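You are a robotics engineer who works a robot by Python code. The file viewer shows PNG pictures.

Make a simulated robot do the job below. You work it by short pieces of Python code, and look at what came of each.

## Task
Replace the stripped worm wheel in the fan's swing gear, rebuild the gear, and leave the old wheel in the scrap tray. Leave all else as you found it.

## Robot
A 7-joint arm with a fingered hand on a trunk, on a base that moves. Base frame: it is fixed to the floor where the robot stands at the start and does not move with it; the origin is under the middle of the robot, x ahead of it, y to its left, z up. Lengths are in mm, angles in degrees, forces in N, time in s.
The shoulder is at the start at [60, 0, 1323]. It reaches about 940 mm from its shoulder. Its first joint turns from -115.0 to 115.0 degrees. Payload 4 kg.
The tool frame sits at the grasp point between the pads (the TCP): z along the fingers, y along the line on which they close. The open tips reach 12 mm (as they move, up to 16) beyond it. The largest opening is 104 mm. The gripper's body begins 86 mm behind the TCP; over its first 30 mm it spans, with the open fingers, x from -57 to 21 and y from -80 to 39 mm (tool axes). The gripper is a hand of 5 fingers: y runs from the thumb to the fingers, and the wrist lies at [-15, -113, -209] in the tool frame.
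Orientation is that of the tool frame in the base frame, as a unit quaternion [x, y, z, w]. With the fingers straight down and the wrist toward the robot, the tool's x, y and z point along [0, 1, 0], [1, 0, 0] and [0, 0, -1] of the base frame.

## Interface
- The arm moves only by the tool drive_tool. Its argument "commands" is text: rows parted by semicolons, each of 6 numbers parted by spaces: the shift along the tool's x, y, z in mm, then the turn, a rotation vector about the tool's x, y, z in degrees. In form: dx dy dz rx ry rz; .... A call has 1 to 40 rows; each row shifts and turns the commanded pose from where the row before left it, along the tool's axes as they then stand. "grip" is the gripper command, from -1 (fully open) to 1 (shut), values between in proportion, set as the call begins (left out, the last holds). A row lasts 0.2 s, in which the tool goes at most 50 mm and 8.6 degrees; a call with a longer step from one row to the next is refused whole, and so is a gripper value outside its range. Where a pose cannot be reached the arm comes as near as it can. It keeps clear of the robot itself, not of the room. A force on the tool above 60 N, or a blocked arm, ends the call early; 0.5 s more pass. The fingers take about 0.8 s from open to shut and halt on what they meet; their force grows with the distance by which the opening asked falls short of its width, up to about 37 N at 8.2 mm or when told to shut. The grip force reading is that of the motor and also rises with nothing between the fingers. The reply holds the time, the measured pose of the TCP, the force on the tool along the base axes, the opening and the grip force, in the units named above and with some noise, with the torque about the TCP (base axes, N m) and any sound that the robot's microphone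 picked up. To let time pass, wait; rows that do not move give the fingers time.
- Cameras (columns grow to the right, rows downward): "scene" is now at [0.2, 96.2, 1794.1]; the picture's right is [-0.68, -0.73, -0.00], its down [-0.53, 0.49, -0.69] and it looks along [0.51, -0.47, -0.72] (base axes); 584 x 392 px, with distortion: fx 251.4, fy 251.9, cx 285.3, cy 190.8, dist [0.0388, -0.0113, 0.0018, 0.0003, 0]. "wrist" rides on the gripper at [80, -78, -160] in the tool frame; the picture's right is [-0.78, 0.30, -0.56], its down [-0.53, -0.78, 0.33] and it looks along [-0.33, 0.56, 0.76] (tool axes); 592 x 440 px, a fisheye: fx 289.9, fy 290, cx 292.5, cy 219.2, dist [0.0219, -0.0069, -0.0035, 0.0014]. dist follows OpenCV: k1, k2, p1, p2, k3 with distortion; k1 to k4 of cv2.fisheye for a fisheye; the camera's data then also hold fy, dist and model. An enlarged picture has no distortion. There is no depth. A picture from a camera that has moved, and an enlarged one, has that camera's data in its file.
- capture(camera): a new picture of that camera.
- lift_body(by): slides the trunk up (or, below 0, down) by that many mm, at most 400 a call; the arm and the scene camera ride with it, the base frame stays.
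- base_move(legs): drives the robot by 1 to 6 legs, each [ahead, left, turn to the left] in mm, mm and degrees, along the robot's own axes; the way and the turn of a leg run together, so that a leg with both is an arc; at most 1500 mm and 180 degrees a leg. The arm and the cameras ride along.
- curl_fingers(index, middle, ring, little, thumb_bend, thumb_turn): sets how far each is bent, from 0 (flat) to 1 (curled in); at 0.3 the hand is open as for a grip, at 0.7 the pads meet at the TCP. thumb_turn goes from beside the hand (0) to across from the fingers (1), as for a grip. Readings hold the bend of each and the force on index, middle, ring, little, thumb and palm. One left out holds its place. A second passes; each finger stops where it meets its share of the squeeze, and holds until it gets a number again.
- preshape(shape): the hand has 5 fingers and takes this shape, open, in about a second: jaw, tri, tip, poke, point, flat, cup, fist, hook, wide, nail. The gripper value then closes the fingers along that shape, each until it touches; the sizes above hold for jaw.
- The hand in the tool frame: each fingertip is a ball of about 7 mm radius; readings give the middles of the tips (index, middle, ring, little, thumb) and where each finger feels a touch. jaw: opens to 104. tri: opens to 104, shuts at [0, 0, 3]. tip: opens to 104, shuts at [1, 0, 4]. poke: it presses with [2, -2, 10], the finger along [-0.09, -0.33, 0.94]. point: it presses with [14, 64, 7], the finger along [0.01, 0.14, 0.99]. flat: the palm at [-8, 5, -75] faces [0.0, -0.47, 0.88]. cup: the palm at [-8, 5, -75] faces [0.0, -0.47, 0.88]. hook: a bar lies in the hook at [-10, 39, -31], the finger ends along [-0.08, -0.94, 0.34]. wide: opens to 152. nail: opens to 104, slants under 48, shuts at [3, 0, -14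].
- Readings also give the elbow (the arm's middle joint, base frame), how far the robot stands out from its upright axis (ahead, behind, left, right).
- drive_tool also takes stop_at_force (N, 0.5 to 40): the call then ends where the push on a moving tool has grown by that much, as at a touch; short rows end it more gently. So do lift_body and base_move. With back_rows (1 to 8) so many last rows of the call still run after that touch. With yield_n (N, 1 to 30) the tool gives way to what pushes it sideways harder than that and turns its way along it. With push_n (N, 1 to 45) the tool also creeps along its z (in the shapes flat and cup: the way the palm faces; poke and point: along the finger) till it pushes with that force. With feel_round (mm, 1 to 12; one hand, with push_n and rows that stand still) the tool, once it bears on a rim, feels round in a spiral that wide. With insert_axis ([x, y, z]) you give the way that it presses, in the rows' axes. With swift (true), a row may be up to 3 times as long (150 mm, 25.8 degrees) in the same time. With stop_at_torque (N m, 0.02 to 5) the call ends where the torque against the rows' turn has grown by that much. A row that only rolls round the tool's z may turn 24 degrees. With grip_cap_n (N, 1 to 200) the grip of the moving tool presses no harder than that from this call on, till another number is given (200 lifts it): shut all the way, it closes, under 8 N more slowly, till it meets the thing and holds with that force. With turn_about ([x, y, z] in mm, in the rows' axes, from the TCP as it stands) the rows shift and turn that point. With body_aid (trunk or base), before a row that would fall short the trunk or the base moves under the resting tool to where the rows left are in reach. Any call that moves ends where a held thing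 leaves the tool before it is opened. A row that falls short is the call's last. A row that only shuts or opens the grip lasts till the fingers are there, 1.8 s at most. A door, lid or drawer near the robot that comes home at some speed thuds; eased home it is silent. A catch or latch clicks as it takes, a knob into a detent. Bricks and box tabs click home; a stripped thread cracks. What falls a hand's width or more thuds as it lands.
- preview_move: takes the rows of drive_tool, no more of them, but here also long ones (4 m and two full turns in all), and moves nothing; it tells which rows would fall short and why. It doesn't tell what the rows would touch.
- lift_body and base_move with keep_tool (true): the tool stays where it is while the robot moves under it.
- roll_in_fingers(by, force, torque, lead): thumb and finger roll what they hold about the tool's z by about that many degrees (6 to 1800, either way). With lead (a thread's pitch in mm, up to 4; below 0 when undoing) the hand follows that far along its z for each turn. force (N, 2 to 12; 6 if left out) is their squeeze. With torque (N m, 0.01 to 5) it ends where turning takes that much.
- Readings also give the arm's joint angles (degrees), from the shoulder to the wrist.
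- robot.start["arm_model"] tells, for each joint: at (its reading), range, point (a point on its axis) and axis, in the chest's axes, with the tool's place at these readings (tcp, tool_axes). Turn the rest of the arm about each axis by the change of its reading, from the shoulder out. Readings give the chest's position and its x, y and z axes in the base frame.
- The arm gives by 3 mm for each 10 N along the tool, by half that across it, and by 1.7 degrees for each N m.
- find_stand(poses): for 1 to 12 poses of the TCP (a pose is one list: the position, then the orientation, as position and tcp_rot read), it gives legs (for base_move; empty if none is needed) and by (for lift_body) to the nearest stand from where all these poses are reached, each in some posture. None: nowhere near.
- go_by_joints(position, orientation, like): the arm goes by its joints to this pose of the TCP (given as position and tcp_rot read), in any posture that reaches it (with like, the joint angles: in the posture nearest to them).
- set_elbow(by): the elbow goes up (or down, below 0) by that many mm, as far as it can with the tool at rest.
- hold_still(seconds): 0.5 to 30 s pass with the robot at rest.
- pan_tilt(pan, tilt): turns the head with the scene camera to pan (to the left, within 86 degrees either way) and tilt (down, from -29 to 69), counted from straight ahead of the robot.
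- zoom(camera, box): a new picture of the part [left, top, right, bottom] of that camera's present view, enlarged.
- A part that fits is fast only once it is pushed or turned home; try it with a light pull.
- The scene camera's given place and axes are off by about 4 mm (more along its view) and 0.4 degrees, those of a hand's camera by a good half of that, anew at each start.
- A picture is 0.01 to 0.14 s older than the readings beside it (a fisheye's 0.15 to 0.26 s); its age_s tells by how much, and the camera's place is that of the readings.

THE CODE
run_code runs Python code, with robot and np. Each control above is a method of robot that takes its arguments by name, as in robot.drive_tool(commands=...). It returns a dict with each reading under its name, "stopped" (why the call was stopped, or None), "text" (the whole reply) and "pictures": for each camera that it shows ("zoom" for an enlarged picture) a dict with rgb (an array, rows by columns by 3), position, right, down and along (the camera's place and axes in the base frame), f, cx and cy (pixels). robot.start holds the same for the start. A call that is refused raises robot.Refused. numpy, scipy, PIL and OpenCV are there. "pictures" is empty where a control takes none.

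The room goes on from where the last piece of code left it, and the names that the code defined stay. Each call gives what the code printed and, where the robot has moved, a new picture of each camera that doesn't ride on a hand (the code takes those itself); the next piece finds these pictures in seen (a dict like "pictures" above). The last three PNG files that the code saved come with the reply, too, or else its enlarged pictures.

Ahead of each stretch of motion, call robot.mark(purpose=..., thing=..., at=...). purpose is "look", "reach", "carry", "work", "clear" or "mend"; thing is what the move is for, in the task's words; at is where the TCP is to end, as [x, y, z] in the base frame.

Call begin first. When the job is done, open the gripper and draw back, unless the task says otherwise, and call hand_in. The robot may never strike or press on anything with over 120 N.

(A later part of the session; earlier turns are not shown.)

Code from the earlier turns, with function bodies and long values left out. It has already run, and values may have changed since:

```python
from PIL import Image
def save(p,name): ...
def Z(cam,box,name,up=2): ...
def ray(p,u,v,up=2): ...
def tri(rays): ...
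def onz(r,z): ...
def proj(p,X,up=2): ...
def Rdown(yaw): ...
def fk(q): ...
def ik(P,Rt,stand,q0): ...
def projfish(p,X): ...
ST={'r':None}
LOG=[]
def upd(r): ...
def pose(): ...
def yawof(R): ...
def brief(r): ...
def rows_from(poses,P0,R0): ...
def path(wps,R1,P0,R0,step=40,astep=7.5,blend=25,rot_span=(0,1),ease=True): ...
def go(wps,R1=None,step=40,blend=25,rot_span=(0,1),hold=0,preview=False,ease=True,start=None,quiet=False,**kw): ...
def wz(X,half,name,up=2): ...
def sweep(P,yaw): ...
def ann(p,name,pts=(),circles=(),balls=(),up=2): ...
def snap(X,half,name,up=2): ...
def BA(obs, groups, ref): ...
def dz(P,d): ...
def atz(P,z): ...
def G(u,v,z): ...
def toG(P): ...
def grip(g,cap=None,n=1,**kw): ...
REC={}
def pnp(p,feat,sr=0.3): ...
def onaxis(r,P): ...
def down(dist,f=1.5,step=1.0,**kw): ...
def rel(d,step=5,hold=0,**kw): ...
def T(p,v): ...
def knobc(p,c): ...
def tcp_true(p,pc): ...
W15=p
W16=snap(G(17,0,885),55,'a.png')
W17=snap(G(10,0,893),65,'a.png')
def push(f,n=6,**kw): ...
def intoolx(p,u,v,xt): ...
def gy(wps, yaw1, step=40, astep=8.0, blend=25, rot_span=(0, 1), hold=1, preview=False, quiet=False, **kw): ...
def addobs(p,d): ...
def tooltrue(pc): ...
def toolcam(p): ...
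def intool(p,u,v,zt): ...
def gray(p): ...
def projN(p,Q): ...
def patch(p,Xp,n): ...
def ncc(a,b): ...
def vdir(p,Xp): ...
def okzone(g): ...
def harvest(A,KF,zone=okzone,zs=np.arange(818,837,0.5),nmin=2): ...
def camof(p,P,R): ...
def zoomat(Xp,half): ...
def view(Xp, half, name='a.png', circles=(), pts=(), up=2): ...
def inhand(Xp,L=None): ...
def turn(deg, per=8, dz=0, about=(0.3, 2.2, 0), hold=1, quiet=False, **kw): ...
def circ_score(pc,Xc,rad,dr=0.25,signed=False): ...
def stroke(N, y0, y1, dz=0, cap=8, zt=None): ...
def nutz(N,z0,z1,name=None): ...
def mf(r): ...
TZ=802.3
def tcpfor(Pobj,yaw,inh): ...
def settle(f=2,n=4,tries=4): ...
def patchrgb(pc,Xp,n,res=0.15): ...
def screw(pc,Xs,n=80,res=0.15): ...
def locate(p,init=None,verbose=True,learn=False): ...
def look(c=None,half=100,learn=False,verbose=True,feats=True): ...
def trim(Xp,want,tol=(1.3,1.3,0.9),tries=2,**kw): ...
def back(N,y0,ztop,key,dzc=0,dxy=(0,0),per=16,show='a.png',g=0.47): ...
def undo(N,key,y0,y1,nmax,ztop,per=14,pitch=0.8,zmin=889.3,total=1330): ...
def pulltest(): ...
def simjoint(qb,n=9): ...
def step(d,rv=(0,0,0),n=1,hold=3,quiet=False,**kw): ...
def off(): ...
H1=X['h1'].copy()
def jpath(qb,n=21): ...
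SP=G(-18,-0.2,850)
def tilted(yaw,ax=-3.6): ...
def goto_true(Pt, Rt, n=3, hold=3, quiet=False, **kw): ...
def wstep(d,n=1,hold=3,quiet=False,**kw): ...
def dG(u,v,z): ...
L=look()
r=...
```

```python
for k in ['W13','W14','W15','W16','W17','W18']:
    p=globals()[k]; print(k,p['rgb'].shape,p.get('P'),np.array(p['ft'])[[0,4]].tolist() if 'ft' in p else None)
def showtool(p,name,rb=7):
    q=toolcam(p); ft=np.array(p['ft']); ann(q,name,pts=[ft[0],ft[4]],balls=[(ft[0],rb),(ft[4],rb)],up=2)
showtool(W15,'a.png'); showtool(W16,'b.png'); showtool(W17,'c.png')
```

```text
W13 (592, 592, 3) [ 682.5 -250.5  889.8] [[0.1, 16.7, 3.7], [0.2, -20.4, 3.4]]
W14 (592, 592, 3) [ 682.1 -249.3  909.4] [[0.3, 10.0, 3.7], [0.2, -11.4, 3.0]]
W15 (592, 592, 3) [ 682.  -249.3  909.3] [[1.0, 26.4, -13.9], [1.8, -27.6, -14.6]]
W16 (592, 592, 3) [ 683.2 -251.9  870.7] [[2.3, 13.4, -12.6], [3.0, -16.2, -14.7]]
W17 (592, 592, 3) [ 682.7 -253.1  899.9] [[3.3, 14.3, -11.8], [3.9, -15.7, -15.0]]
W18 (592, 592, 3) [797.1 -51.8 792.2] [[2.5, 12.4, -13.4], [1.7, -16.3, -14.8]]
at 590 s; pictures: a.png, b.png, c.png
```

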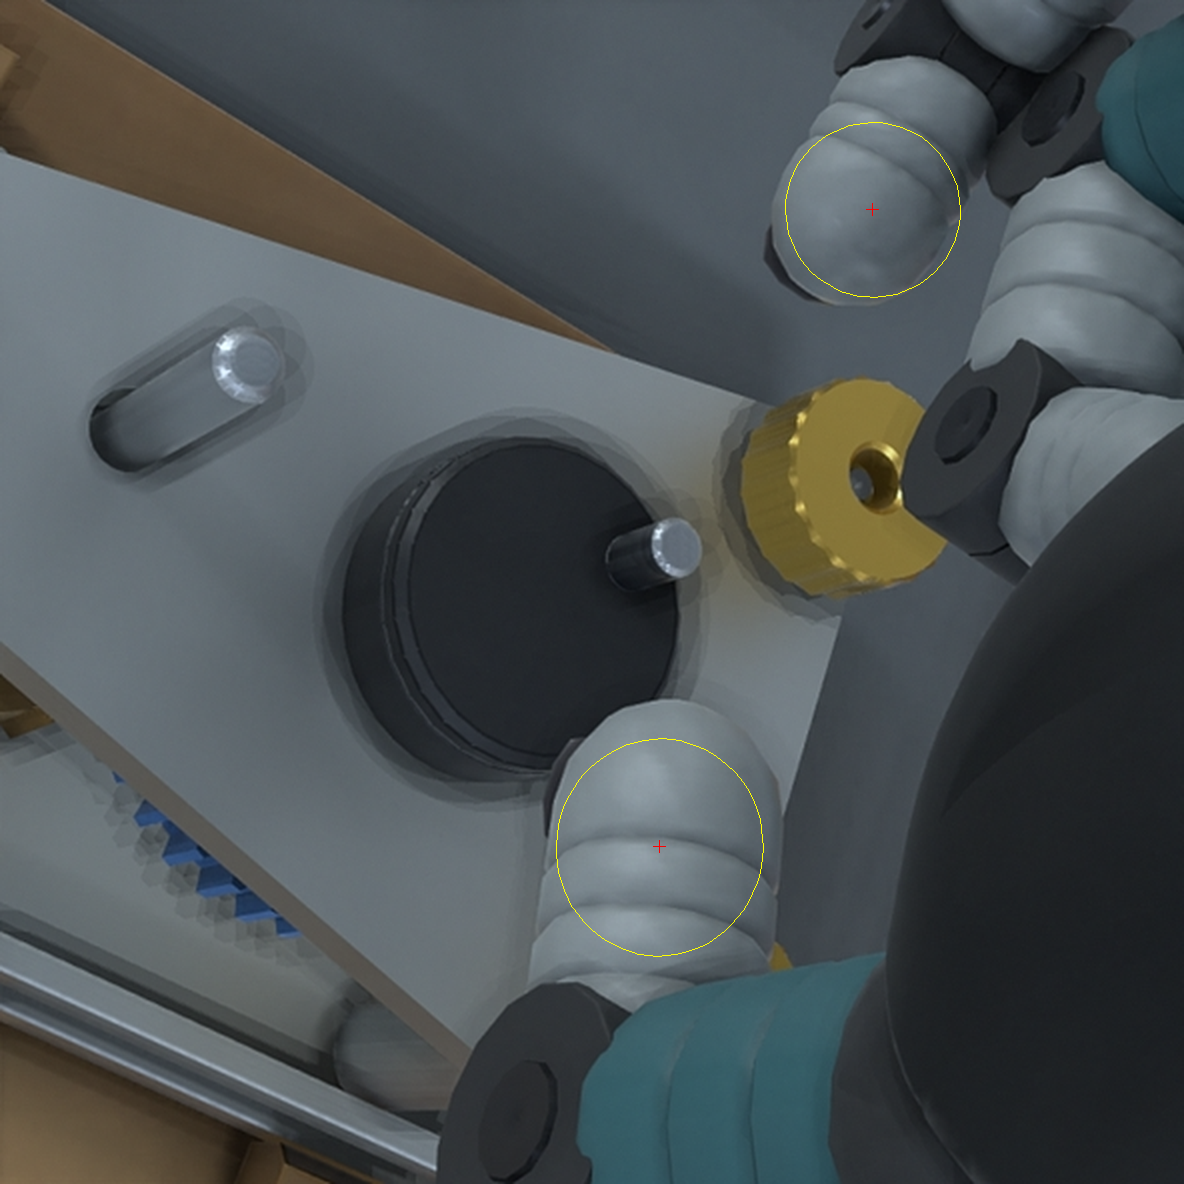

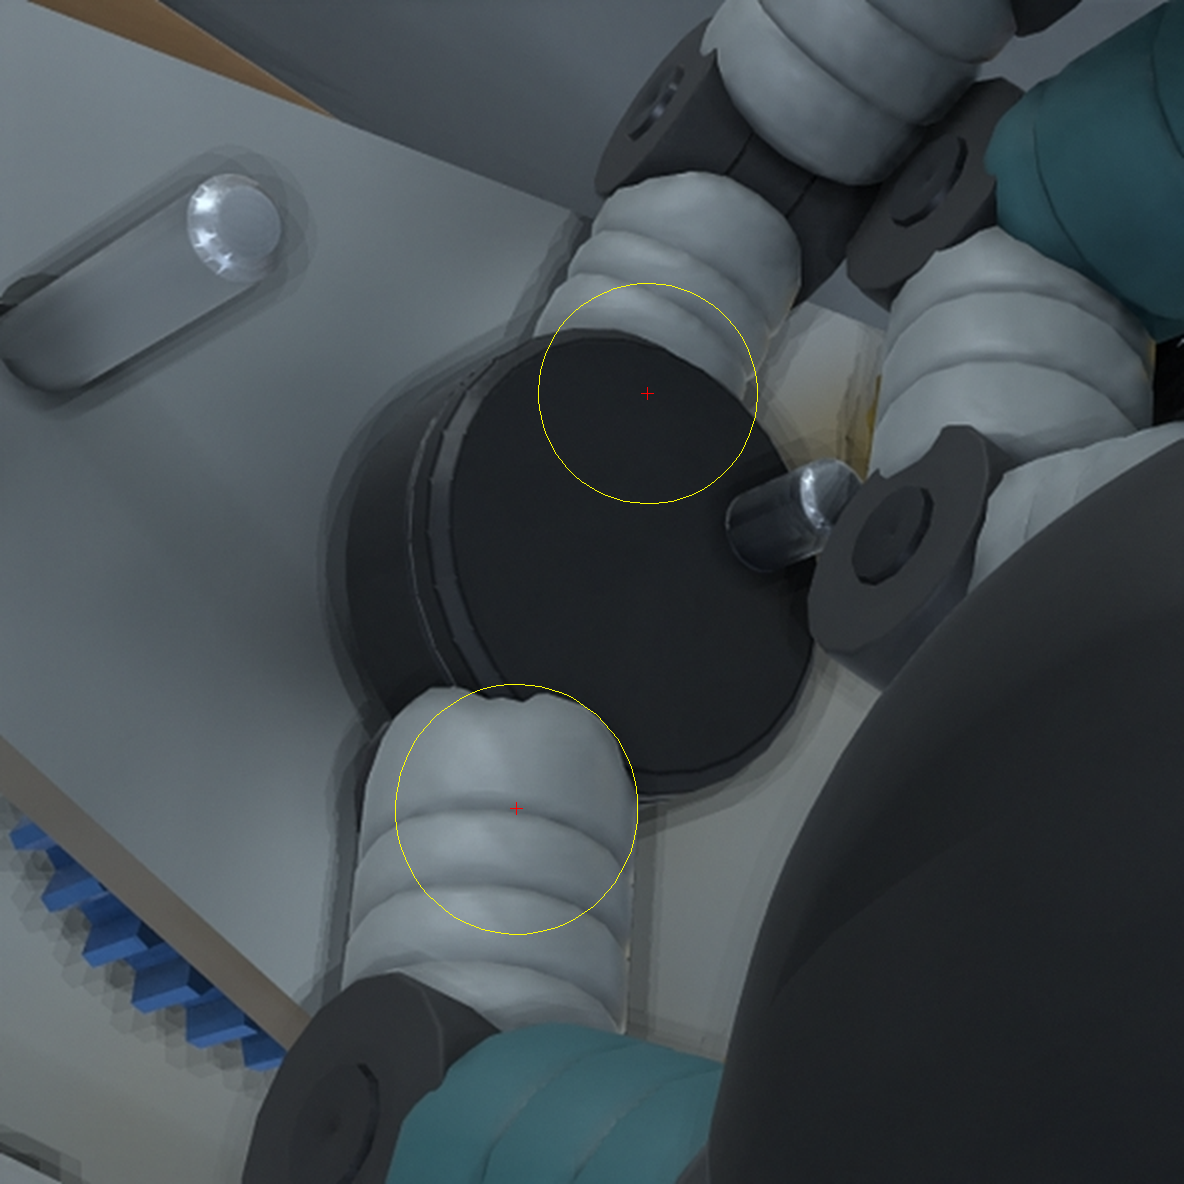

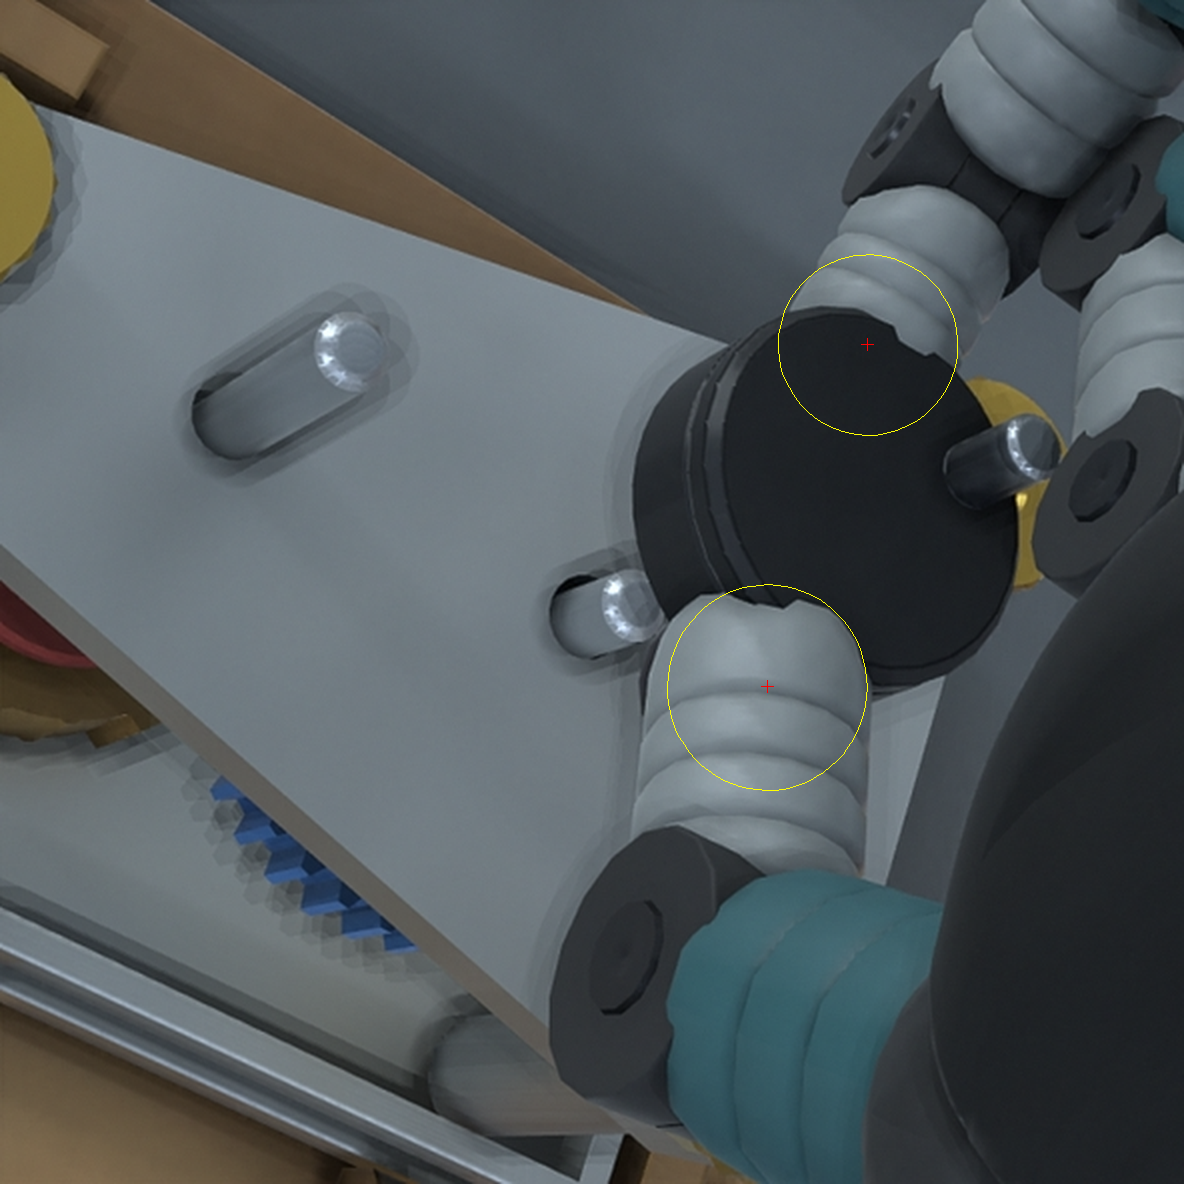

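```python
ps=seen['scene'] if 'scene' in seen else robot.capture(camera='scene')['pictures']['scene']
for uv in [(445,513),(600,490),(770,468),(705,255)]:
    print(toG(onz(ray(ps,*uv),TZ)).round(0))
P,R=pose()
Ph=atz(SP,905)
wps=[atz(P,930),atz(Ph,930),Ph]
robot.mark(purpose='reach',thing='red clutch cup',at=list(Ph))
r=gy(wps,16,rot_span=(0.2,0.95),blend=30,hold=1)
print(r['joint angles'])
r=upd(robot.preshape(shape='nail')); brief(r)
L=look()
pz=view(atz(SP,845),45,'a.png',up=2,circles=[(atz(SP,841),20.3),(atz(SP,843.5),14)],pts=[G(-18+22*np.cos(a),-0.2+22*np.sin(a),841) for a in np.radians([0,90,115,295])]); Wcl0=pz
```

```text
[-327. -154.  802.]
[ -21. -152.  802.]
[ 329. -157.  802.]
[361. 430. 802.]
t 593.4 P [685.5, -214.4, 903.0] yaw 15.9 tilt(0.3,-0.1) F [-0.4, 0.3, -0.8] T [0.03, 0.02, 0.02] w 36.8 gf 0.0 ff [0.0, 0.0, 0.1, 0.0, 0.0, 0.0] stop None
    {"joints allow a turn about the tool's z of": [240.0, -320.0]}
[-27.7, 74.7, -30.9, 116.3, -32.8, -55.6, 34.5]
t 594.3 P [685.6, -214.6, 903.1] yaw 15.9 tilt(0.3,-0.2) F [0.6, 0.0, -0.7] T [0.01, 0.0, 0.02] w 94.3 gf 0.1 ff [0.0, 0.0, 0.0, 0.1, 0.0, 0.0] stop None
look scr 3 res 0.01 G [-18.13   0.34 902.79] true-read [ 1.71  0.1  -0.31] rot [-0.05  0.05 -0.04]
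at 594 s; pictures: scene, a.png
```

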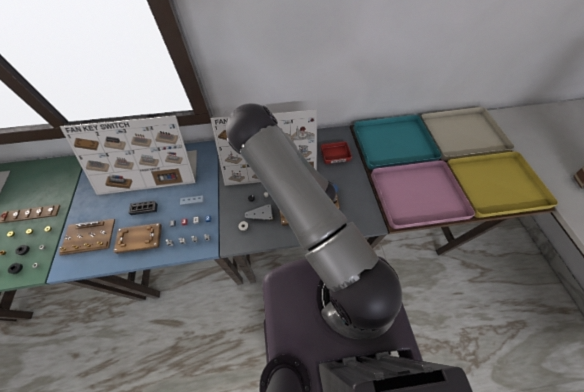

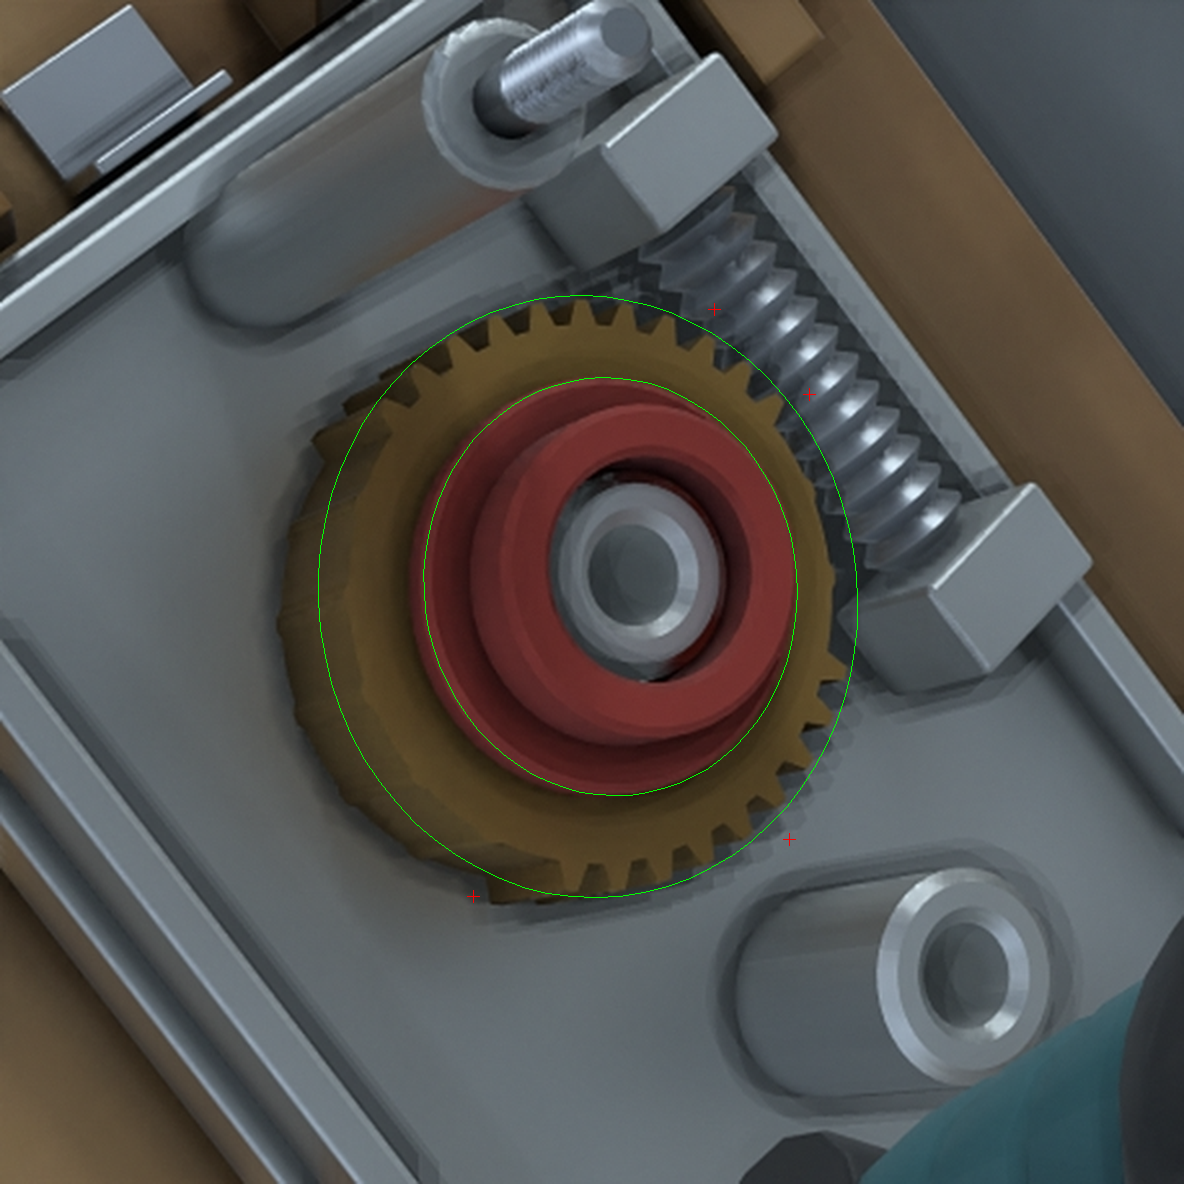

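```python
for z in (-9,-8,-7,-6):
    print(z,'thumb front',intool(W15,578,738,z).round(1),'mid',intool(W15,550,790,z).round(1),'index front',intool(W15,812,302,z).round(1),'mid',intool(W15,765,260,z).round(1))
print(W15['ft'])
im=Image.fromarray(W15['rgb']).crop((250,330,420,500)).resize((850,850),Image.LANCZOS); im.save('a.png')
```

```text
-9 thumb front [  7.6 -21.8  -9. ] mid [  8.3 -25.9  -9. ] index front [ 1. 19. -9.] mid [ 6.2 19.9 -9. ]
-8 thumb front [  7.1 -21.4  -8. ] mid [  7.8 -25.6  -8. ] index front [ 0.4 19.7 -8. ] mid [ 5.7 20.5 -8. ]
-7 thumb front [  6.6 -21.   -7. ] mid [  7.3 -25.3  -7. ] index front [-0.1 20.3 -7. ] mid [ 5.2 21.2 -7. ]
-6 thumb front [  6.1 -20.7  -6. ] mid [  6.8 -24.9  -6. ] index front [-0.6 20.9 -6. ] mid [ 4.7 21.8 -6. ]
[[  1.   26.4 -13.9]
 [ -9.4  -3.7 -46.7]
 [-25.2  -7.4 -56.7]
 [-35.6  -8.7 -62.2]
 [  1.8 -27.6 -14.6]]
at 594 s; pictures: a.png
```

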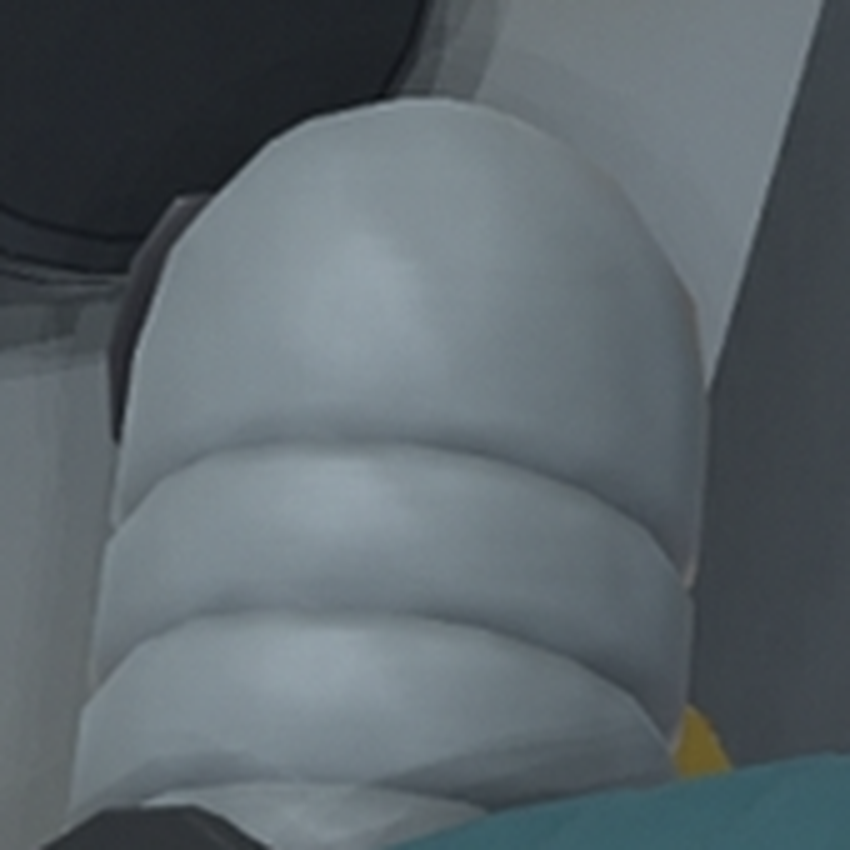

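```python
Pc=tcpfor(atz(SP,841.5),0,(1.5,-0.5))
robot.mark(purpose='reach',thing='red clutch cup',at=list(Pc))
# the fingers are already closing while the hand is still above the pillars
goto_true(Pc,Rdown(0),n=8,grip=0.385); ST['yaw_now']=0
print(ST['r']['fingertips'])
L=look(); print(inhand(atz(SP,841)))
pz=view(atz(SP,845),50,'a.png',up=2,circles=[(atz(SP,841),20.3),(atz(SP,843.5),14)])
```

```text
t 596.8 P [684.4, -219.0, 842.9] yaw 0.2 tilt(-0.2,0.2) F [-0.1, 0.0, -0.3] T [-0.02, -0.01, 0.01] w 31.1 gf 0.0 ff [0.0, 0.0, 0.0, 0.1, 0.0, 0.0] stop None
    {'mean force': [-0.02, 0.12, 0.01], "joints allow a turn about the tool's z of": [110.0, -210.0]}
[[2.1, 23.5, -12.5], [-8.6, -3.8, -47.0], [-24.7, -6.0, -54.5], [-35.9, -7.8, -60.7], [1.6, -24.5, -15.5]]
look scr 3 res 0.03 G [-14.21  -0.51 842.5 ] true-read [ 1.49  0.75 -0.4 ] rot [-0.09  0.08 -0.16]
[3.7  0.87 1.5 ]
at 597 s; pictures: scene, a.png
```

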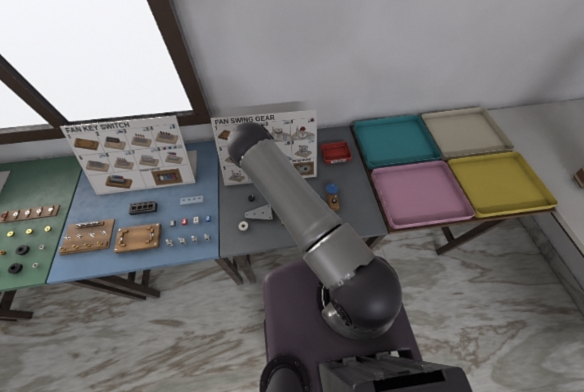

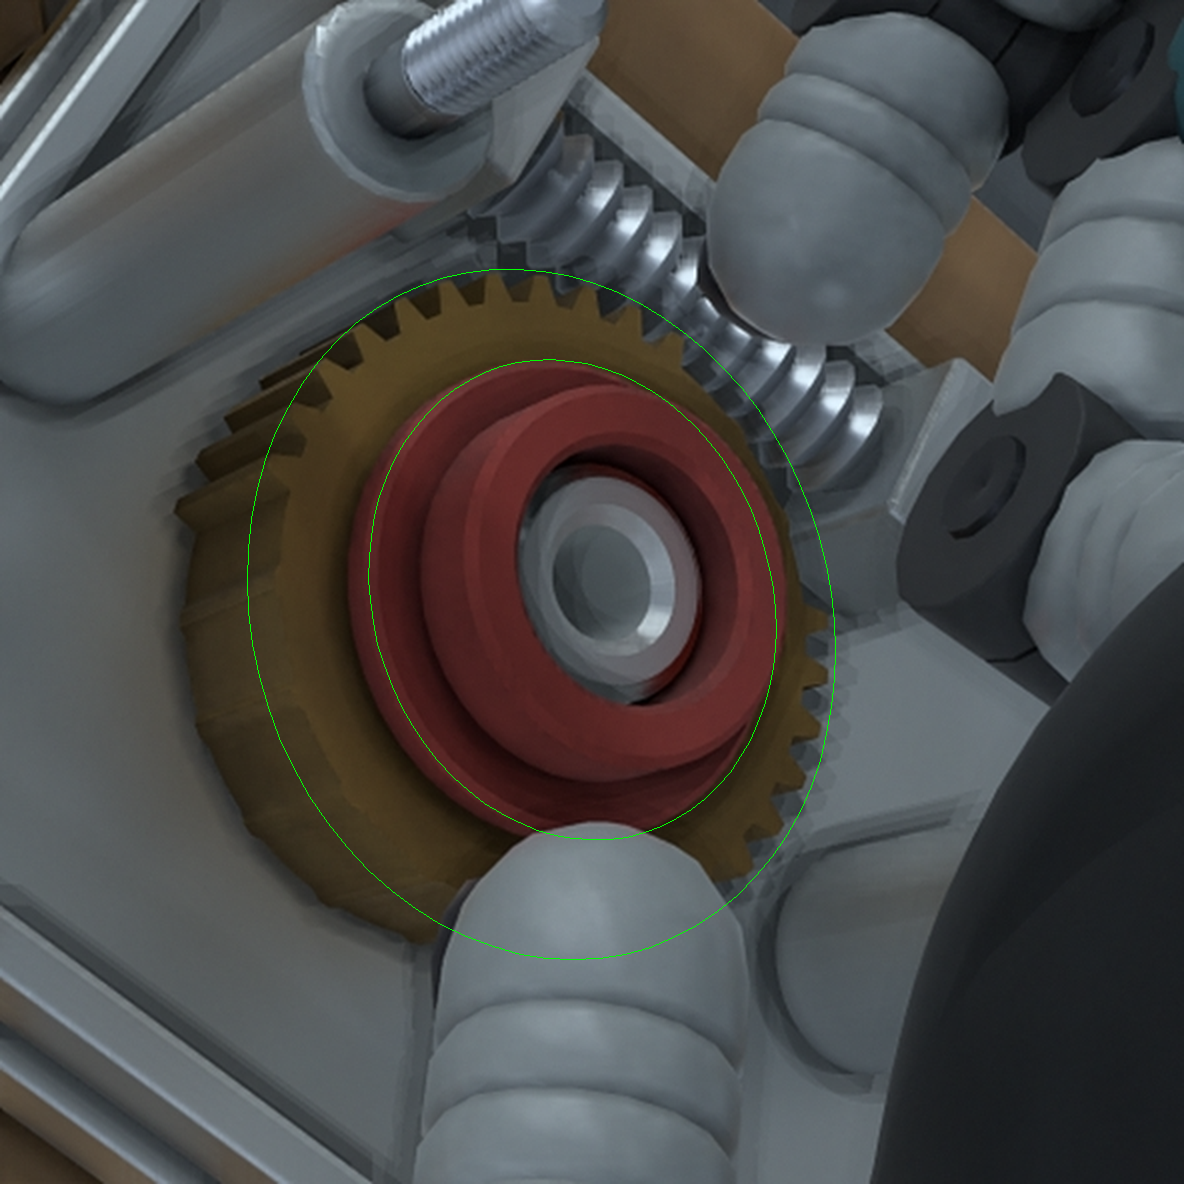

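```python
Rt=tilted(0,-3); Pt=atz(SP,844.3)-Rt.apply([1.8,-0.9,-7])
goto_true(Pt,Rt,n=3,grip=0.455)
print(ST['r']['fingertips'])
L=look(); print(inhand(atz(SP,841)))
pz=view(atz(SP,845),50,'a.png',up=2,circles=[(atz(SP,841),20.3),(atz(SP,843.5),14)])
```

```text
t 598.1 P [687.3, -215.1, 837.8] yaw 0.2 tilt(3.3,-0.1) F [0.3, 0.3, -0.5] T [0.04, 0.0, -0.02] w 29.1 gf 0.0 ff [0.1, 0.0, 0.0, 0.0, 0.0, 0.1] stop None
    {'mean force': [-0.21, 0.59, 0.19], "joints allow a turn about the tool's z of": [60.0, -170.0]}
[[2.2, 22.0, -14.4], [-8.6, -3.8, -47.0], [-25.4, -6.9, -56.4], [-36.8, -7.6, -62.5], [1.7, -22.4, -14.7]]
look scr 3 res 0.03 G [-16.92   1.48 837.05] true-read [ 0.95 -0.77 -0.75] rot [-0.12  0.11 -0.14]
[ 1.31 -1.28 -4.03]
at 598 s; pictures: scene, a.png
```

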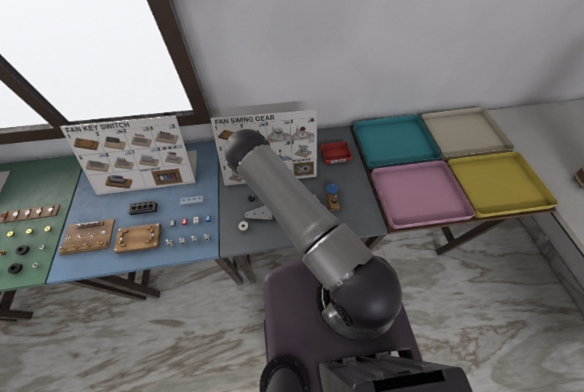

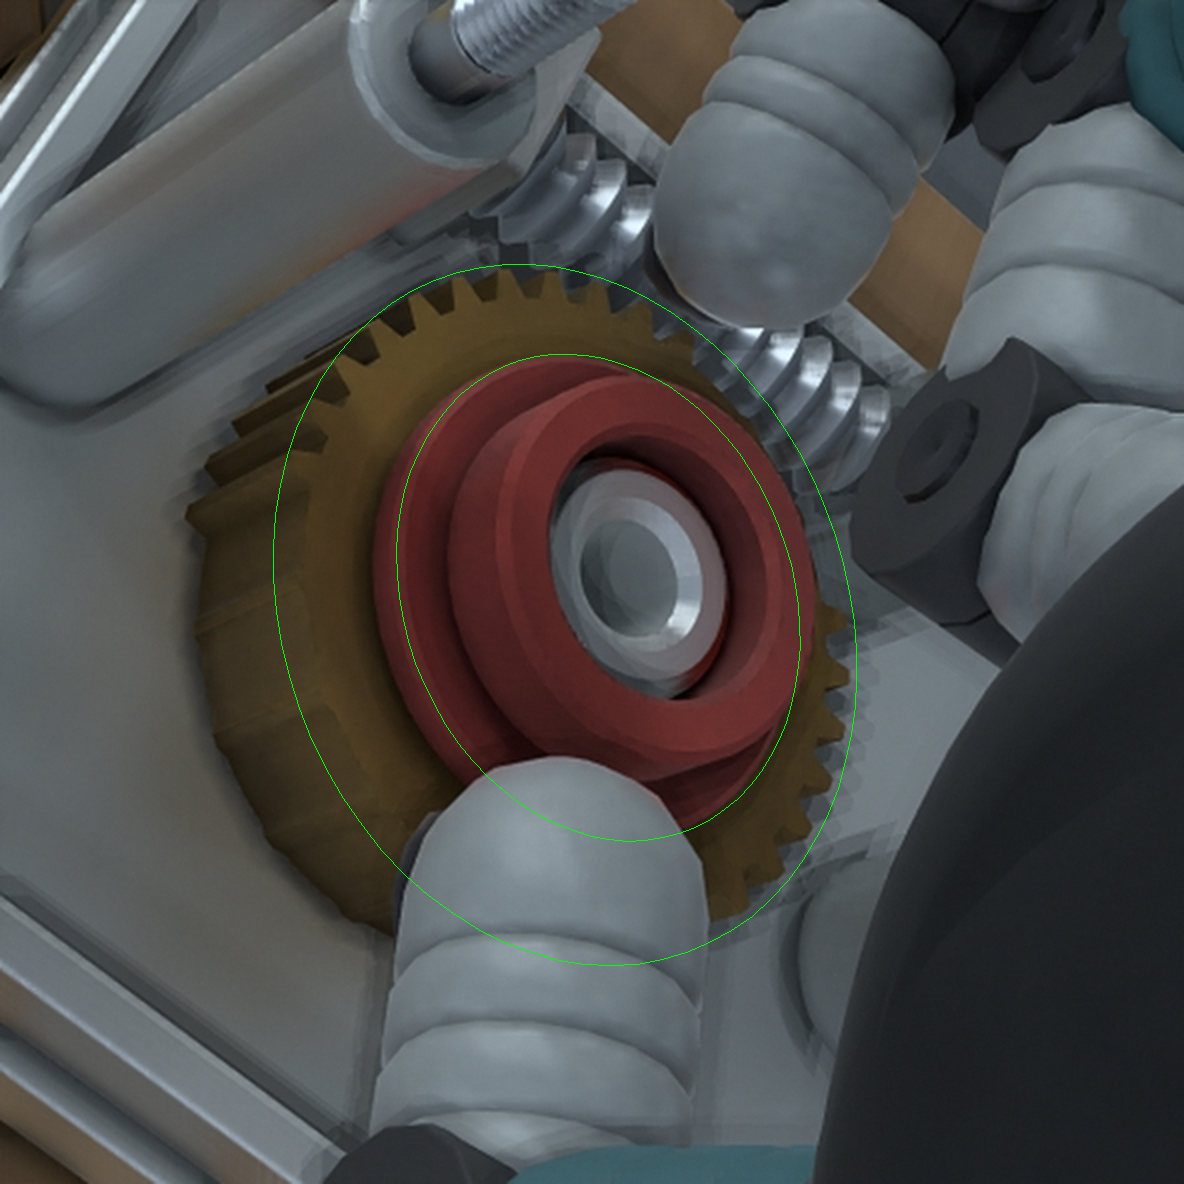

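```python
r=upd(robot.drive_tool(commands='-0.3 -0.6 0 1.2 0 0; '+'; '.join(['0 0 0 0 0 0']*6),push_n=3)); brief(r)
print(ST['r']['fingertips'])
L=look(); print(inhand(atz(SP,841)))
pz=view(atz(SP,845),50,'a.png',up=2,circles=[(atz(SP,841),20.3),(atz(SP,843.5),14)])
```

```text
t 599.8 P [686.3, -216.8, 833.1] yaw -0.0 tilt(2.2,0.1) F [0.1, -0.6, 2.7] T [-0.02, -0.01, -0.03] w 29.4 gf 0.1 ff [0.6, 0.0, 0.0, 0.0, 2.0, 0.0] stop None
    {'mean force': [0.09, -0.01, 0.02], 'touch': [[4.5, 18.2, -6.9], None, None, None, [-1.8, -16.8, -8.3]], "joints allow a turn about the tool's z of": [60.0, -180.0]}
[[2.2, 22.0, -14.4], [-8.6, -3.8, -47.0], [-25.4, -6.9, -56.4], [-36.8, -7.6, -62.5], [1.7, -22.4, -14.7]]
look scr 3 res 0.02 G [-16.3    1.32 832.28] true-read [ 1.71  0.35 -0.82] rot [-0.06 -0.    0.  ]
[ 1.91 -0.92 -8.76]
at 600 s; pictures: scene, a.png
```

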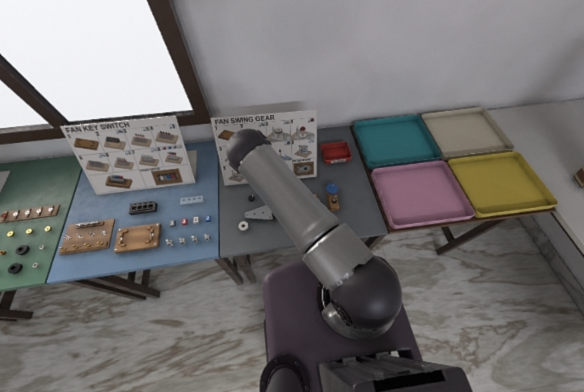

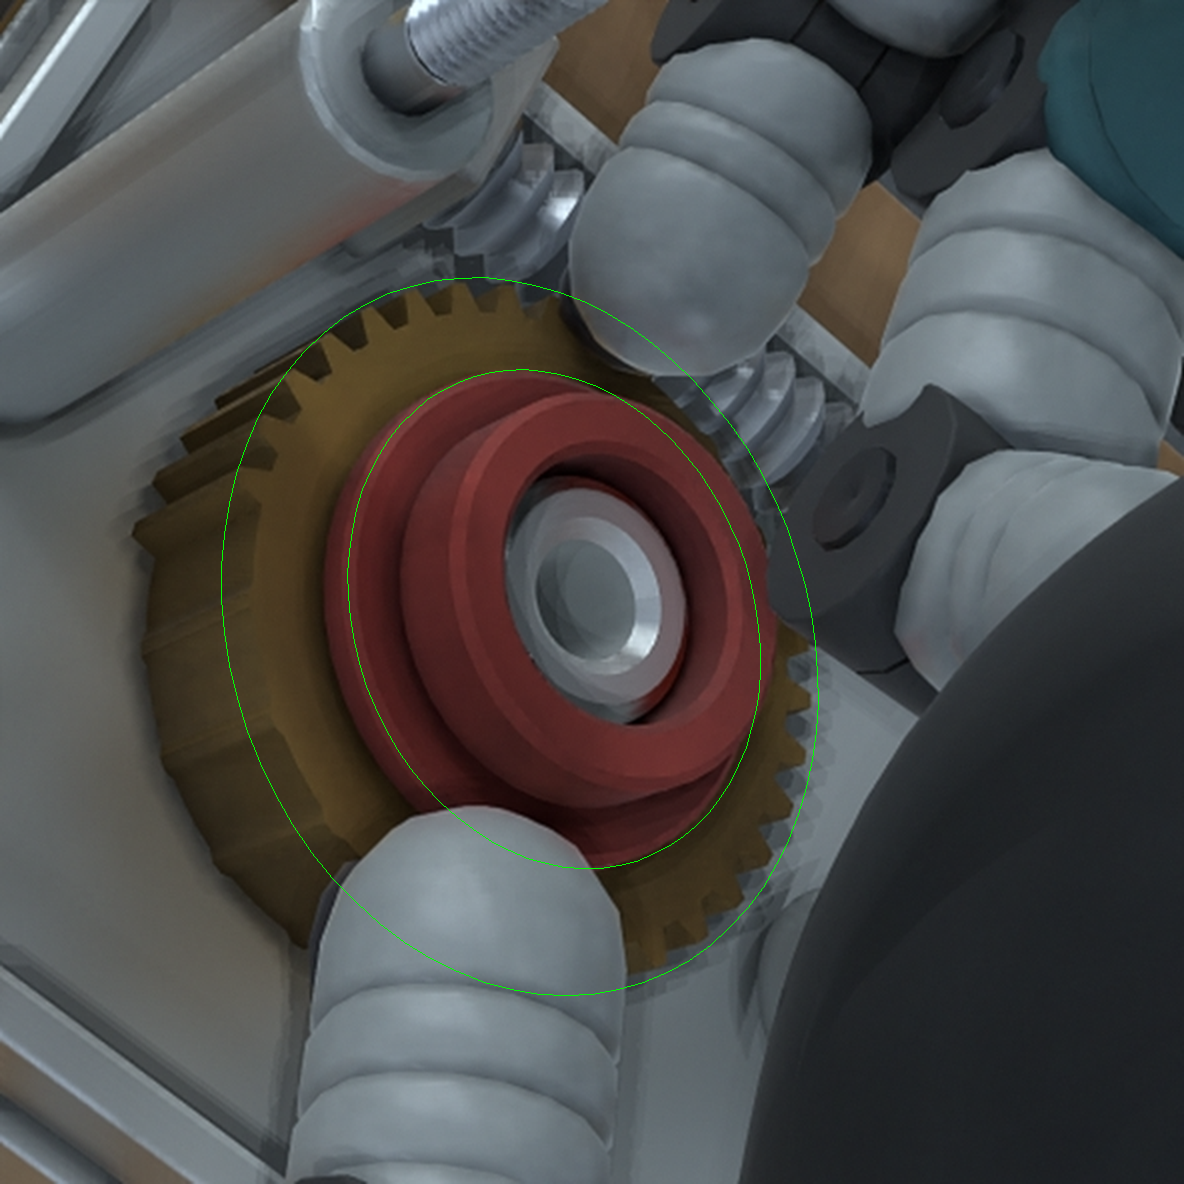

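```python
robot.mark(purpose='work',thing='red clutch cup',at=ST['r']['position'])
r=upd(robot.drive_tool(commands='; '.join(['0 0 0 0 0 0']*4),push_n=3,grip=1,grip_cap_n=5)); brief(r)
print(ST['r']['fingertips'])
L=look(); print(inhand(atz(SP,840)))
pz=view(atz(SP,845),50,'a.png',up=2,circles=[(atz(SP,840),20.3),(atz(SP,843),14)])
```

```text
t 601.3 P [686.5, -216.8, 833.2] yaw -0.0 tilt(2.2,0.1) F [-1.5, 0.7, 2.1] T [-0.02, 0.02, 0.02] w 24.3 gf 5.2 ff [3.0, 0.0, 0.1, 0.0, 5.3, 0.1] stop None
    {'mean force': [-0.59, 0.25, 3.25], 'touch': [[-1.9, 14.3, -8.3], None, None, None, [0.8, -14.9, -8.0]], "joints allow a turn about the tool's z of": [60.0, -180.0]}
[[1.9, 19.8, -13.9], [-9.4, -3.6, -53.5], [-24.8, -6.2, -61.0], [-36.6, -7.8, -66.2], [2.4, -18.6, -15.9]]
look scr 3 res 0.03 G [-16.38   1.33 831.85] true-read [ 1.53  0.42 -1.35] rot [-0.06 -0.01  0.  ]
[ 1.83 -0.96 -8.2 ]
at 601 s; pictures: scene, a.png
```

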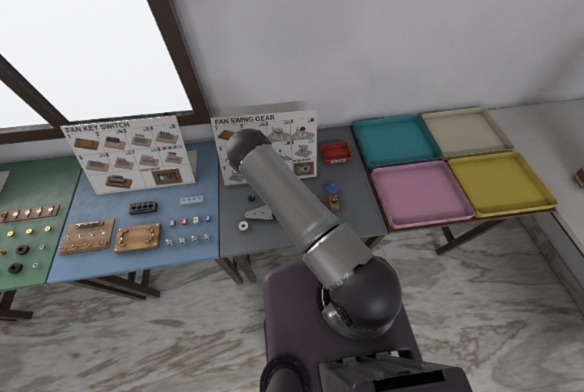

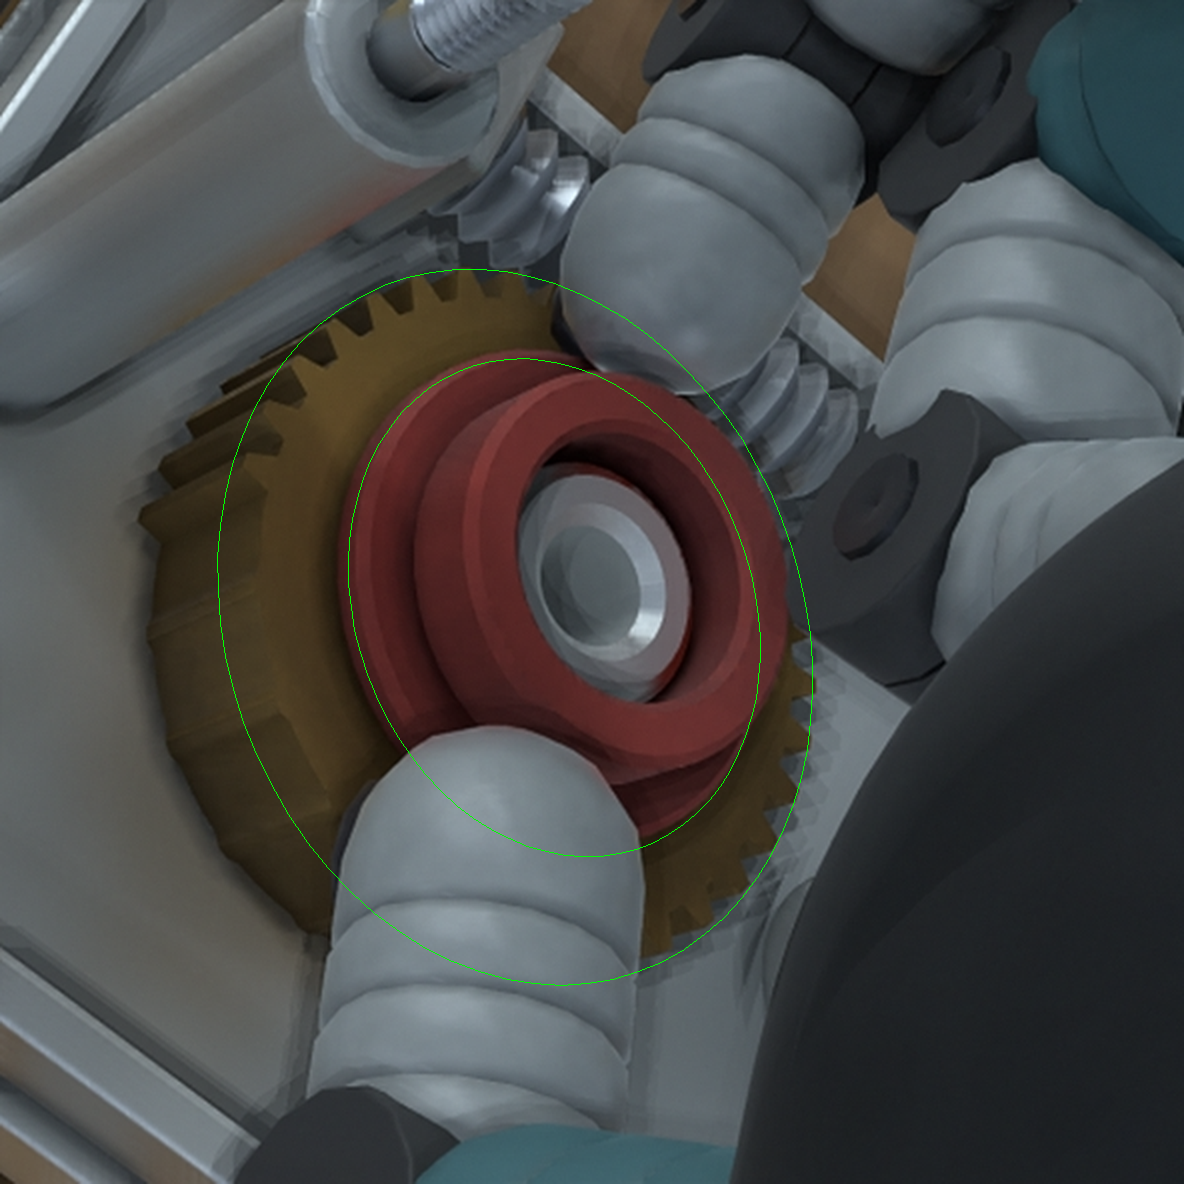

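```python
robot.mark(purpose='carry',thing='red clutch cup',at=list(np.array(ST['r']['position'])+[0,0,16]))
r=wstep([0,0,16],n=4,hold=3)
print(ST['r']['fingertips'])
L=look(); print(inhand(atz(SP,840)))
pz=view(atz(SP,858),50,'a.png',up=2,circles=[(atz(SP,840),20.3),(atz(SP,859),14)])
```

```text
t 602.8 P [687.4, -217.2, 848.8] yaw -0.0 tilt(2.2,0.1) F [0.7, -0.4, -0.1] T [-0.04, -0.03, -0.01] w 23.5 gf 5.6 ff [3.4, 0.0, 0.1, 0.1, 3.4, 0.0] stop None
    {'mean force': [0.09, 0.26, 0.03], 'touch': [[-2.2, 15.6, -7.6], None, None, None, [-1.3, -13.1, -8.0]], "joints allow a turn about the tool's z of": [100.0, -200.0]}
[[1.9, 19.2, -13.6], [-10.1, -3.4, -57.3], [-25.0, -5.9, -63.4], [-37.2, -5.8, -69.3], [2.1, -18.5, -15.5]]
look scr 3 res 0.03 G [-16.52   2.04 847.53] true-read [ 1.35  0.86 -1.27] rot [-0.03 -0.04  0.01]
[ 1.79 -2.28  7.45]
at 603 s; pictures: scene, a.png
```

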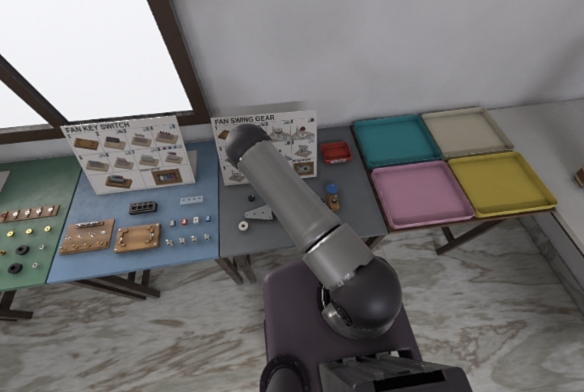

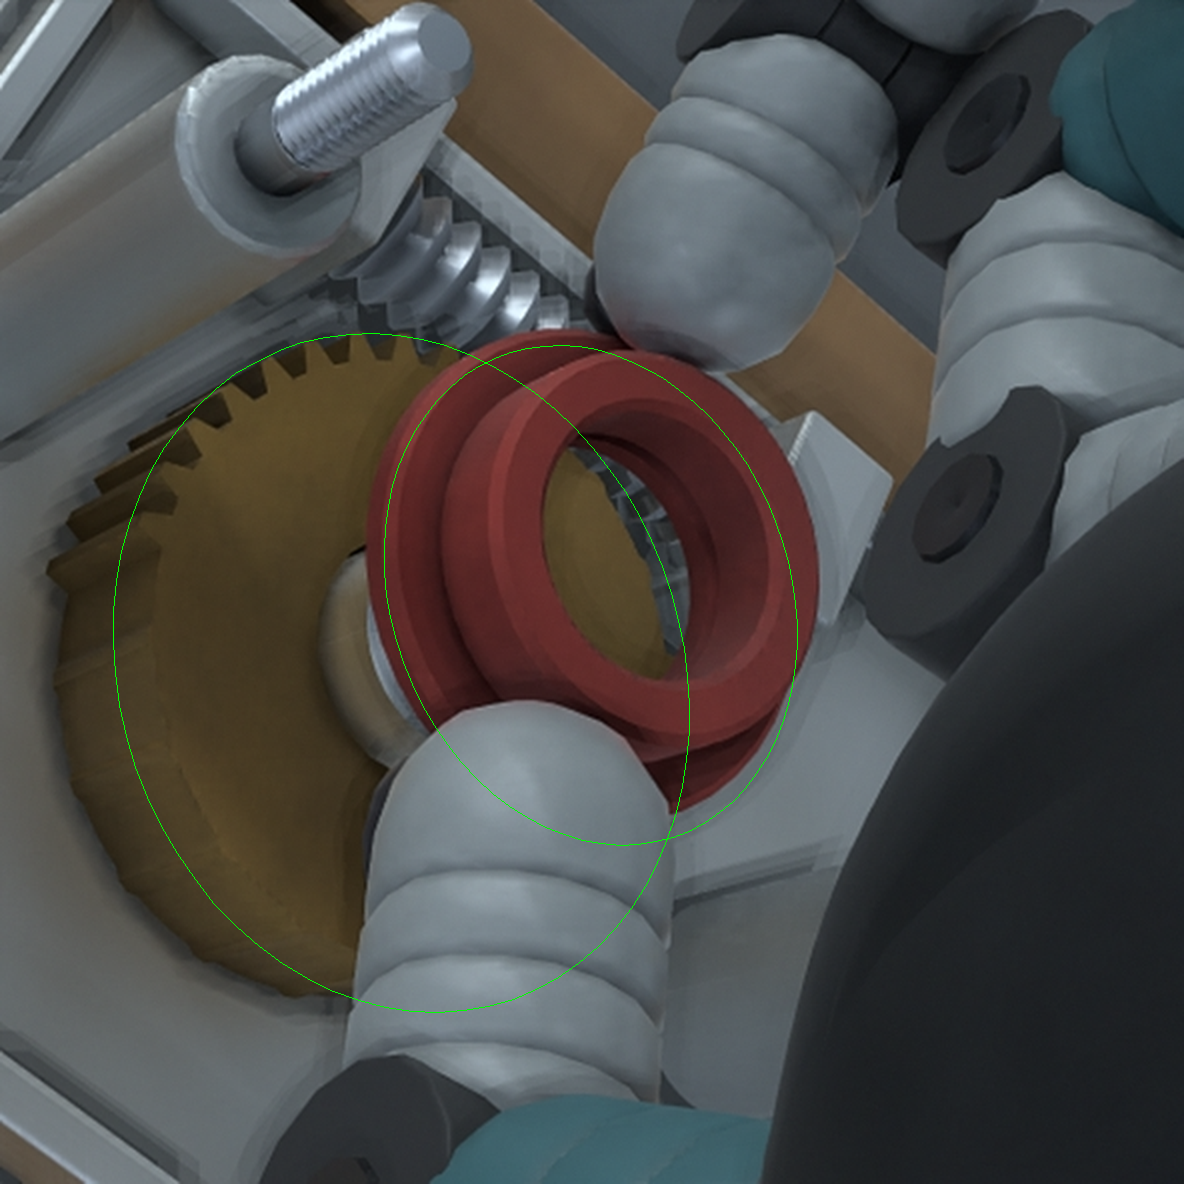

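```python
Wcl1=pz
for z in (-19,-18,-17,-16): print(z,intool(pz,655,540,z).round(1))
P,R=pose(); Pp=G(122,-105,802)
wps=[atz(P,897),atz(Pp,897),Pp]
robot.mark(purpose='carry',thing='red clutch cup',at=list(atz(Pp,794)))
r=gy(wps,0,ax=-1.9,blend=35,hold=1)
r=upd(robot.drive_tool(commands='; '.join(['0 0 0 0 0 0']*7),push_n=2)); brief(r)
print(r['joint angles'])
L=look()
pz=view(L['Pt']+[0,0,12],50,'a.png',up=2)
```

```text
-19 [  3.5  -1.1 -19. ]
-18 [  2.9  -0.6 -18. ]
-17 [  2.4  -0.  -17. ]
-16 [  1.8   0.5 -16. ]
t 605.4 P [561.2, -335.8, 801.4] yaw 0.0 tilt(1.7,-0.1) F [0.3, -0.2, -0.2] T [0.03, 0.03, 0.03] w 23.5 gf 4.8 ff [3.3, 0.0, 0.1, 0.0, 3.3, 0.1] stop None
    {'touch': [[-2.0, 15.6, -7.6], None, None, None, [-1.2, -12.3, -8.2]], "joints allow a turn about the tool's z of": [360.0, -70.0]}
t 607.0 P [561.6, -334.8, 795.9] yaw -0.0 tilt(1.9,0.1) F [-0.4, 0.0, 0.2] T [0.02, -0.04, 0.0] w 23.5 gf 4.9 ff [3.2, 0.1, 0.1, 0.0, 3.3, 0.0] stop None
    {'mean force': [-0.13, -0.14, 0.14], 'touch': [[-2.0, 14.7, -7.3], None, None, None, [-1.0, -13.0, -7.9]], "joints allow a turn about the tool's z of": [360.0, -70.0]}
[-8.8, 100.6, -29.4, 112.3, -19.3, -76.5, 27.8]
locate failed 0 1
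look scr 1 res 0.0 G [ 119.31 -104.88  797.25] true-read [ 1.26 -0.01  1.35] rot [ 0.01 -0.01 -0.  ]
at 607 s; pictures: scene, a.png
```

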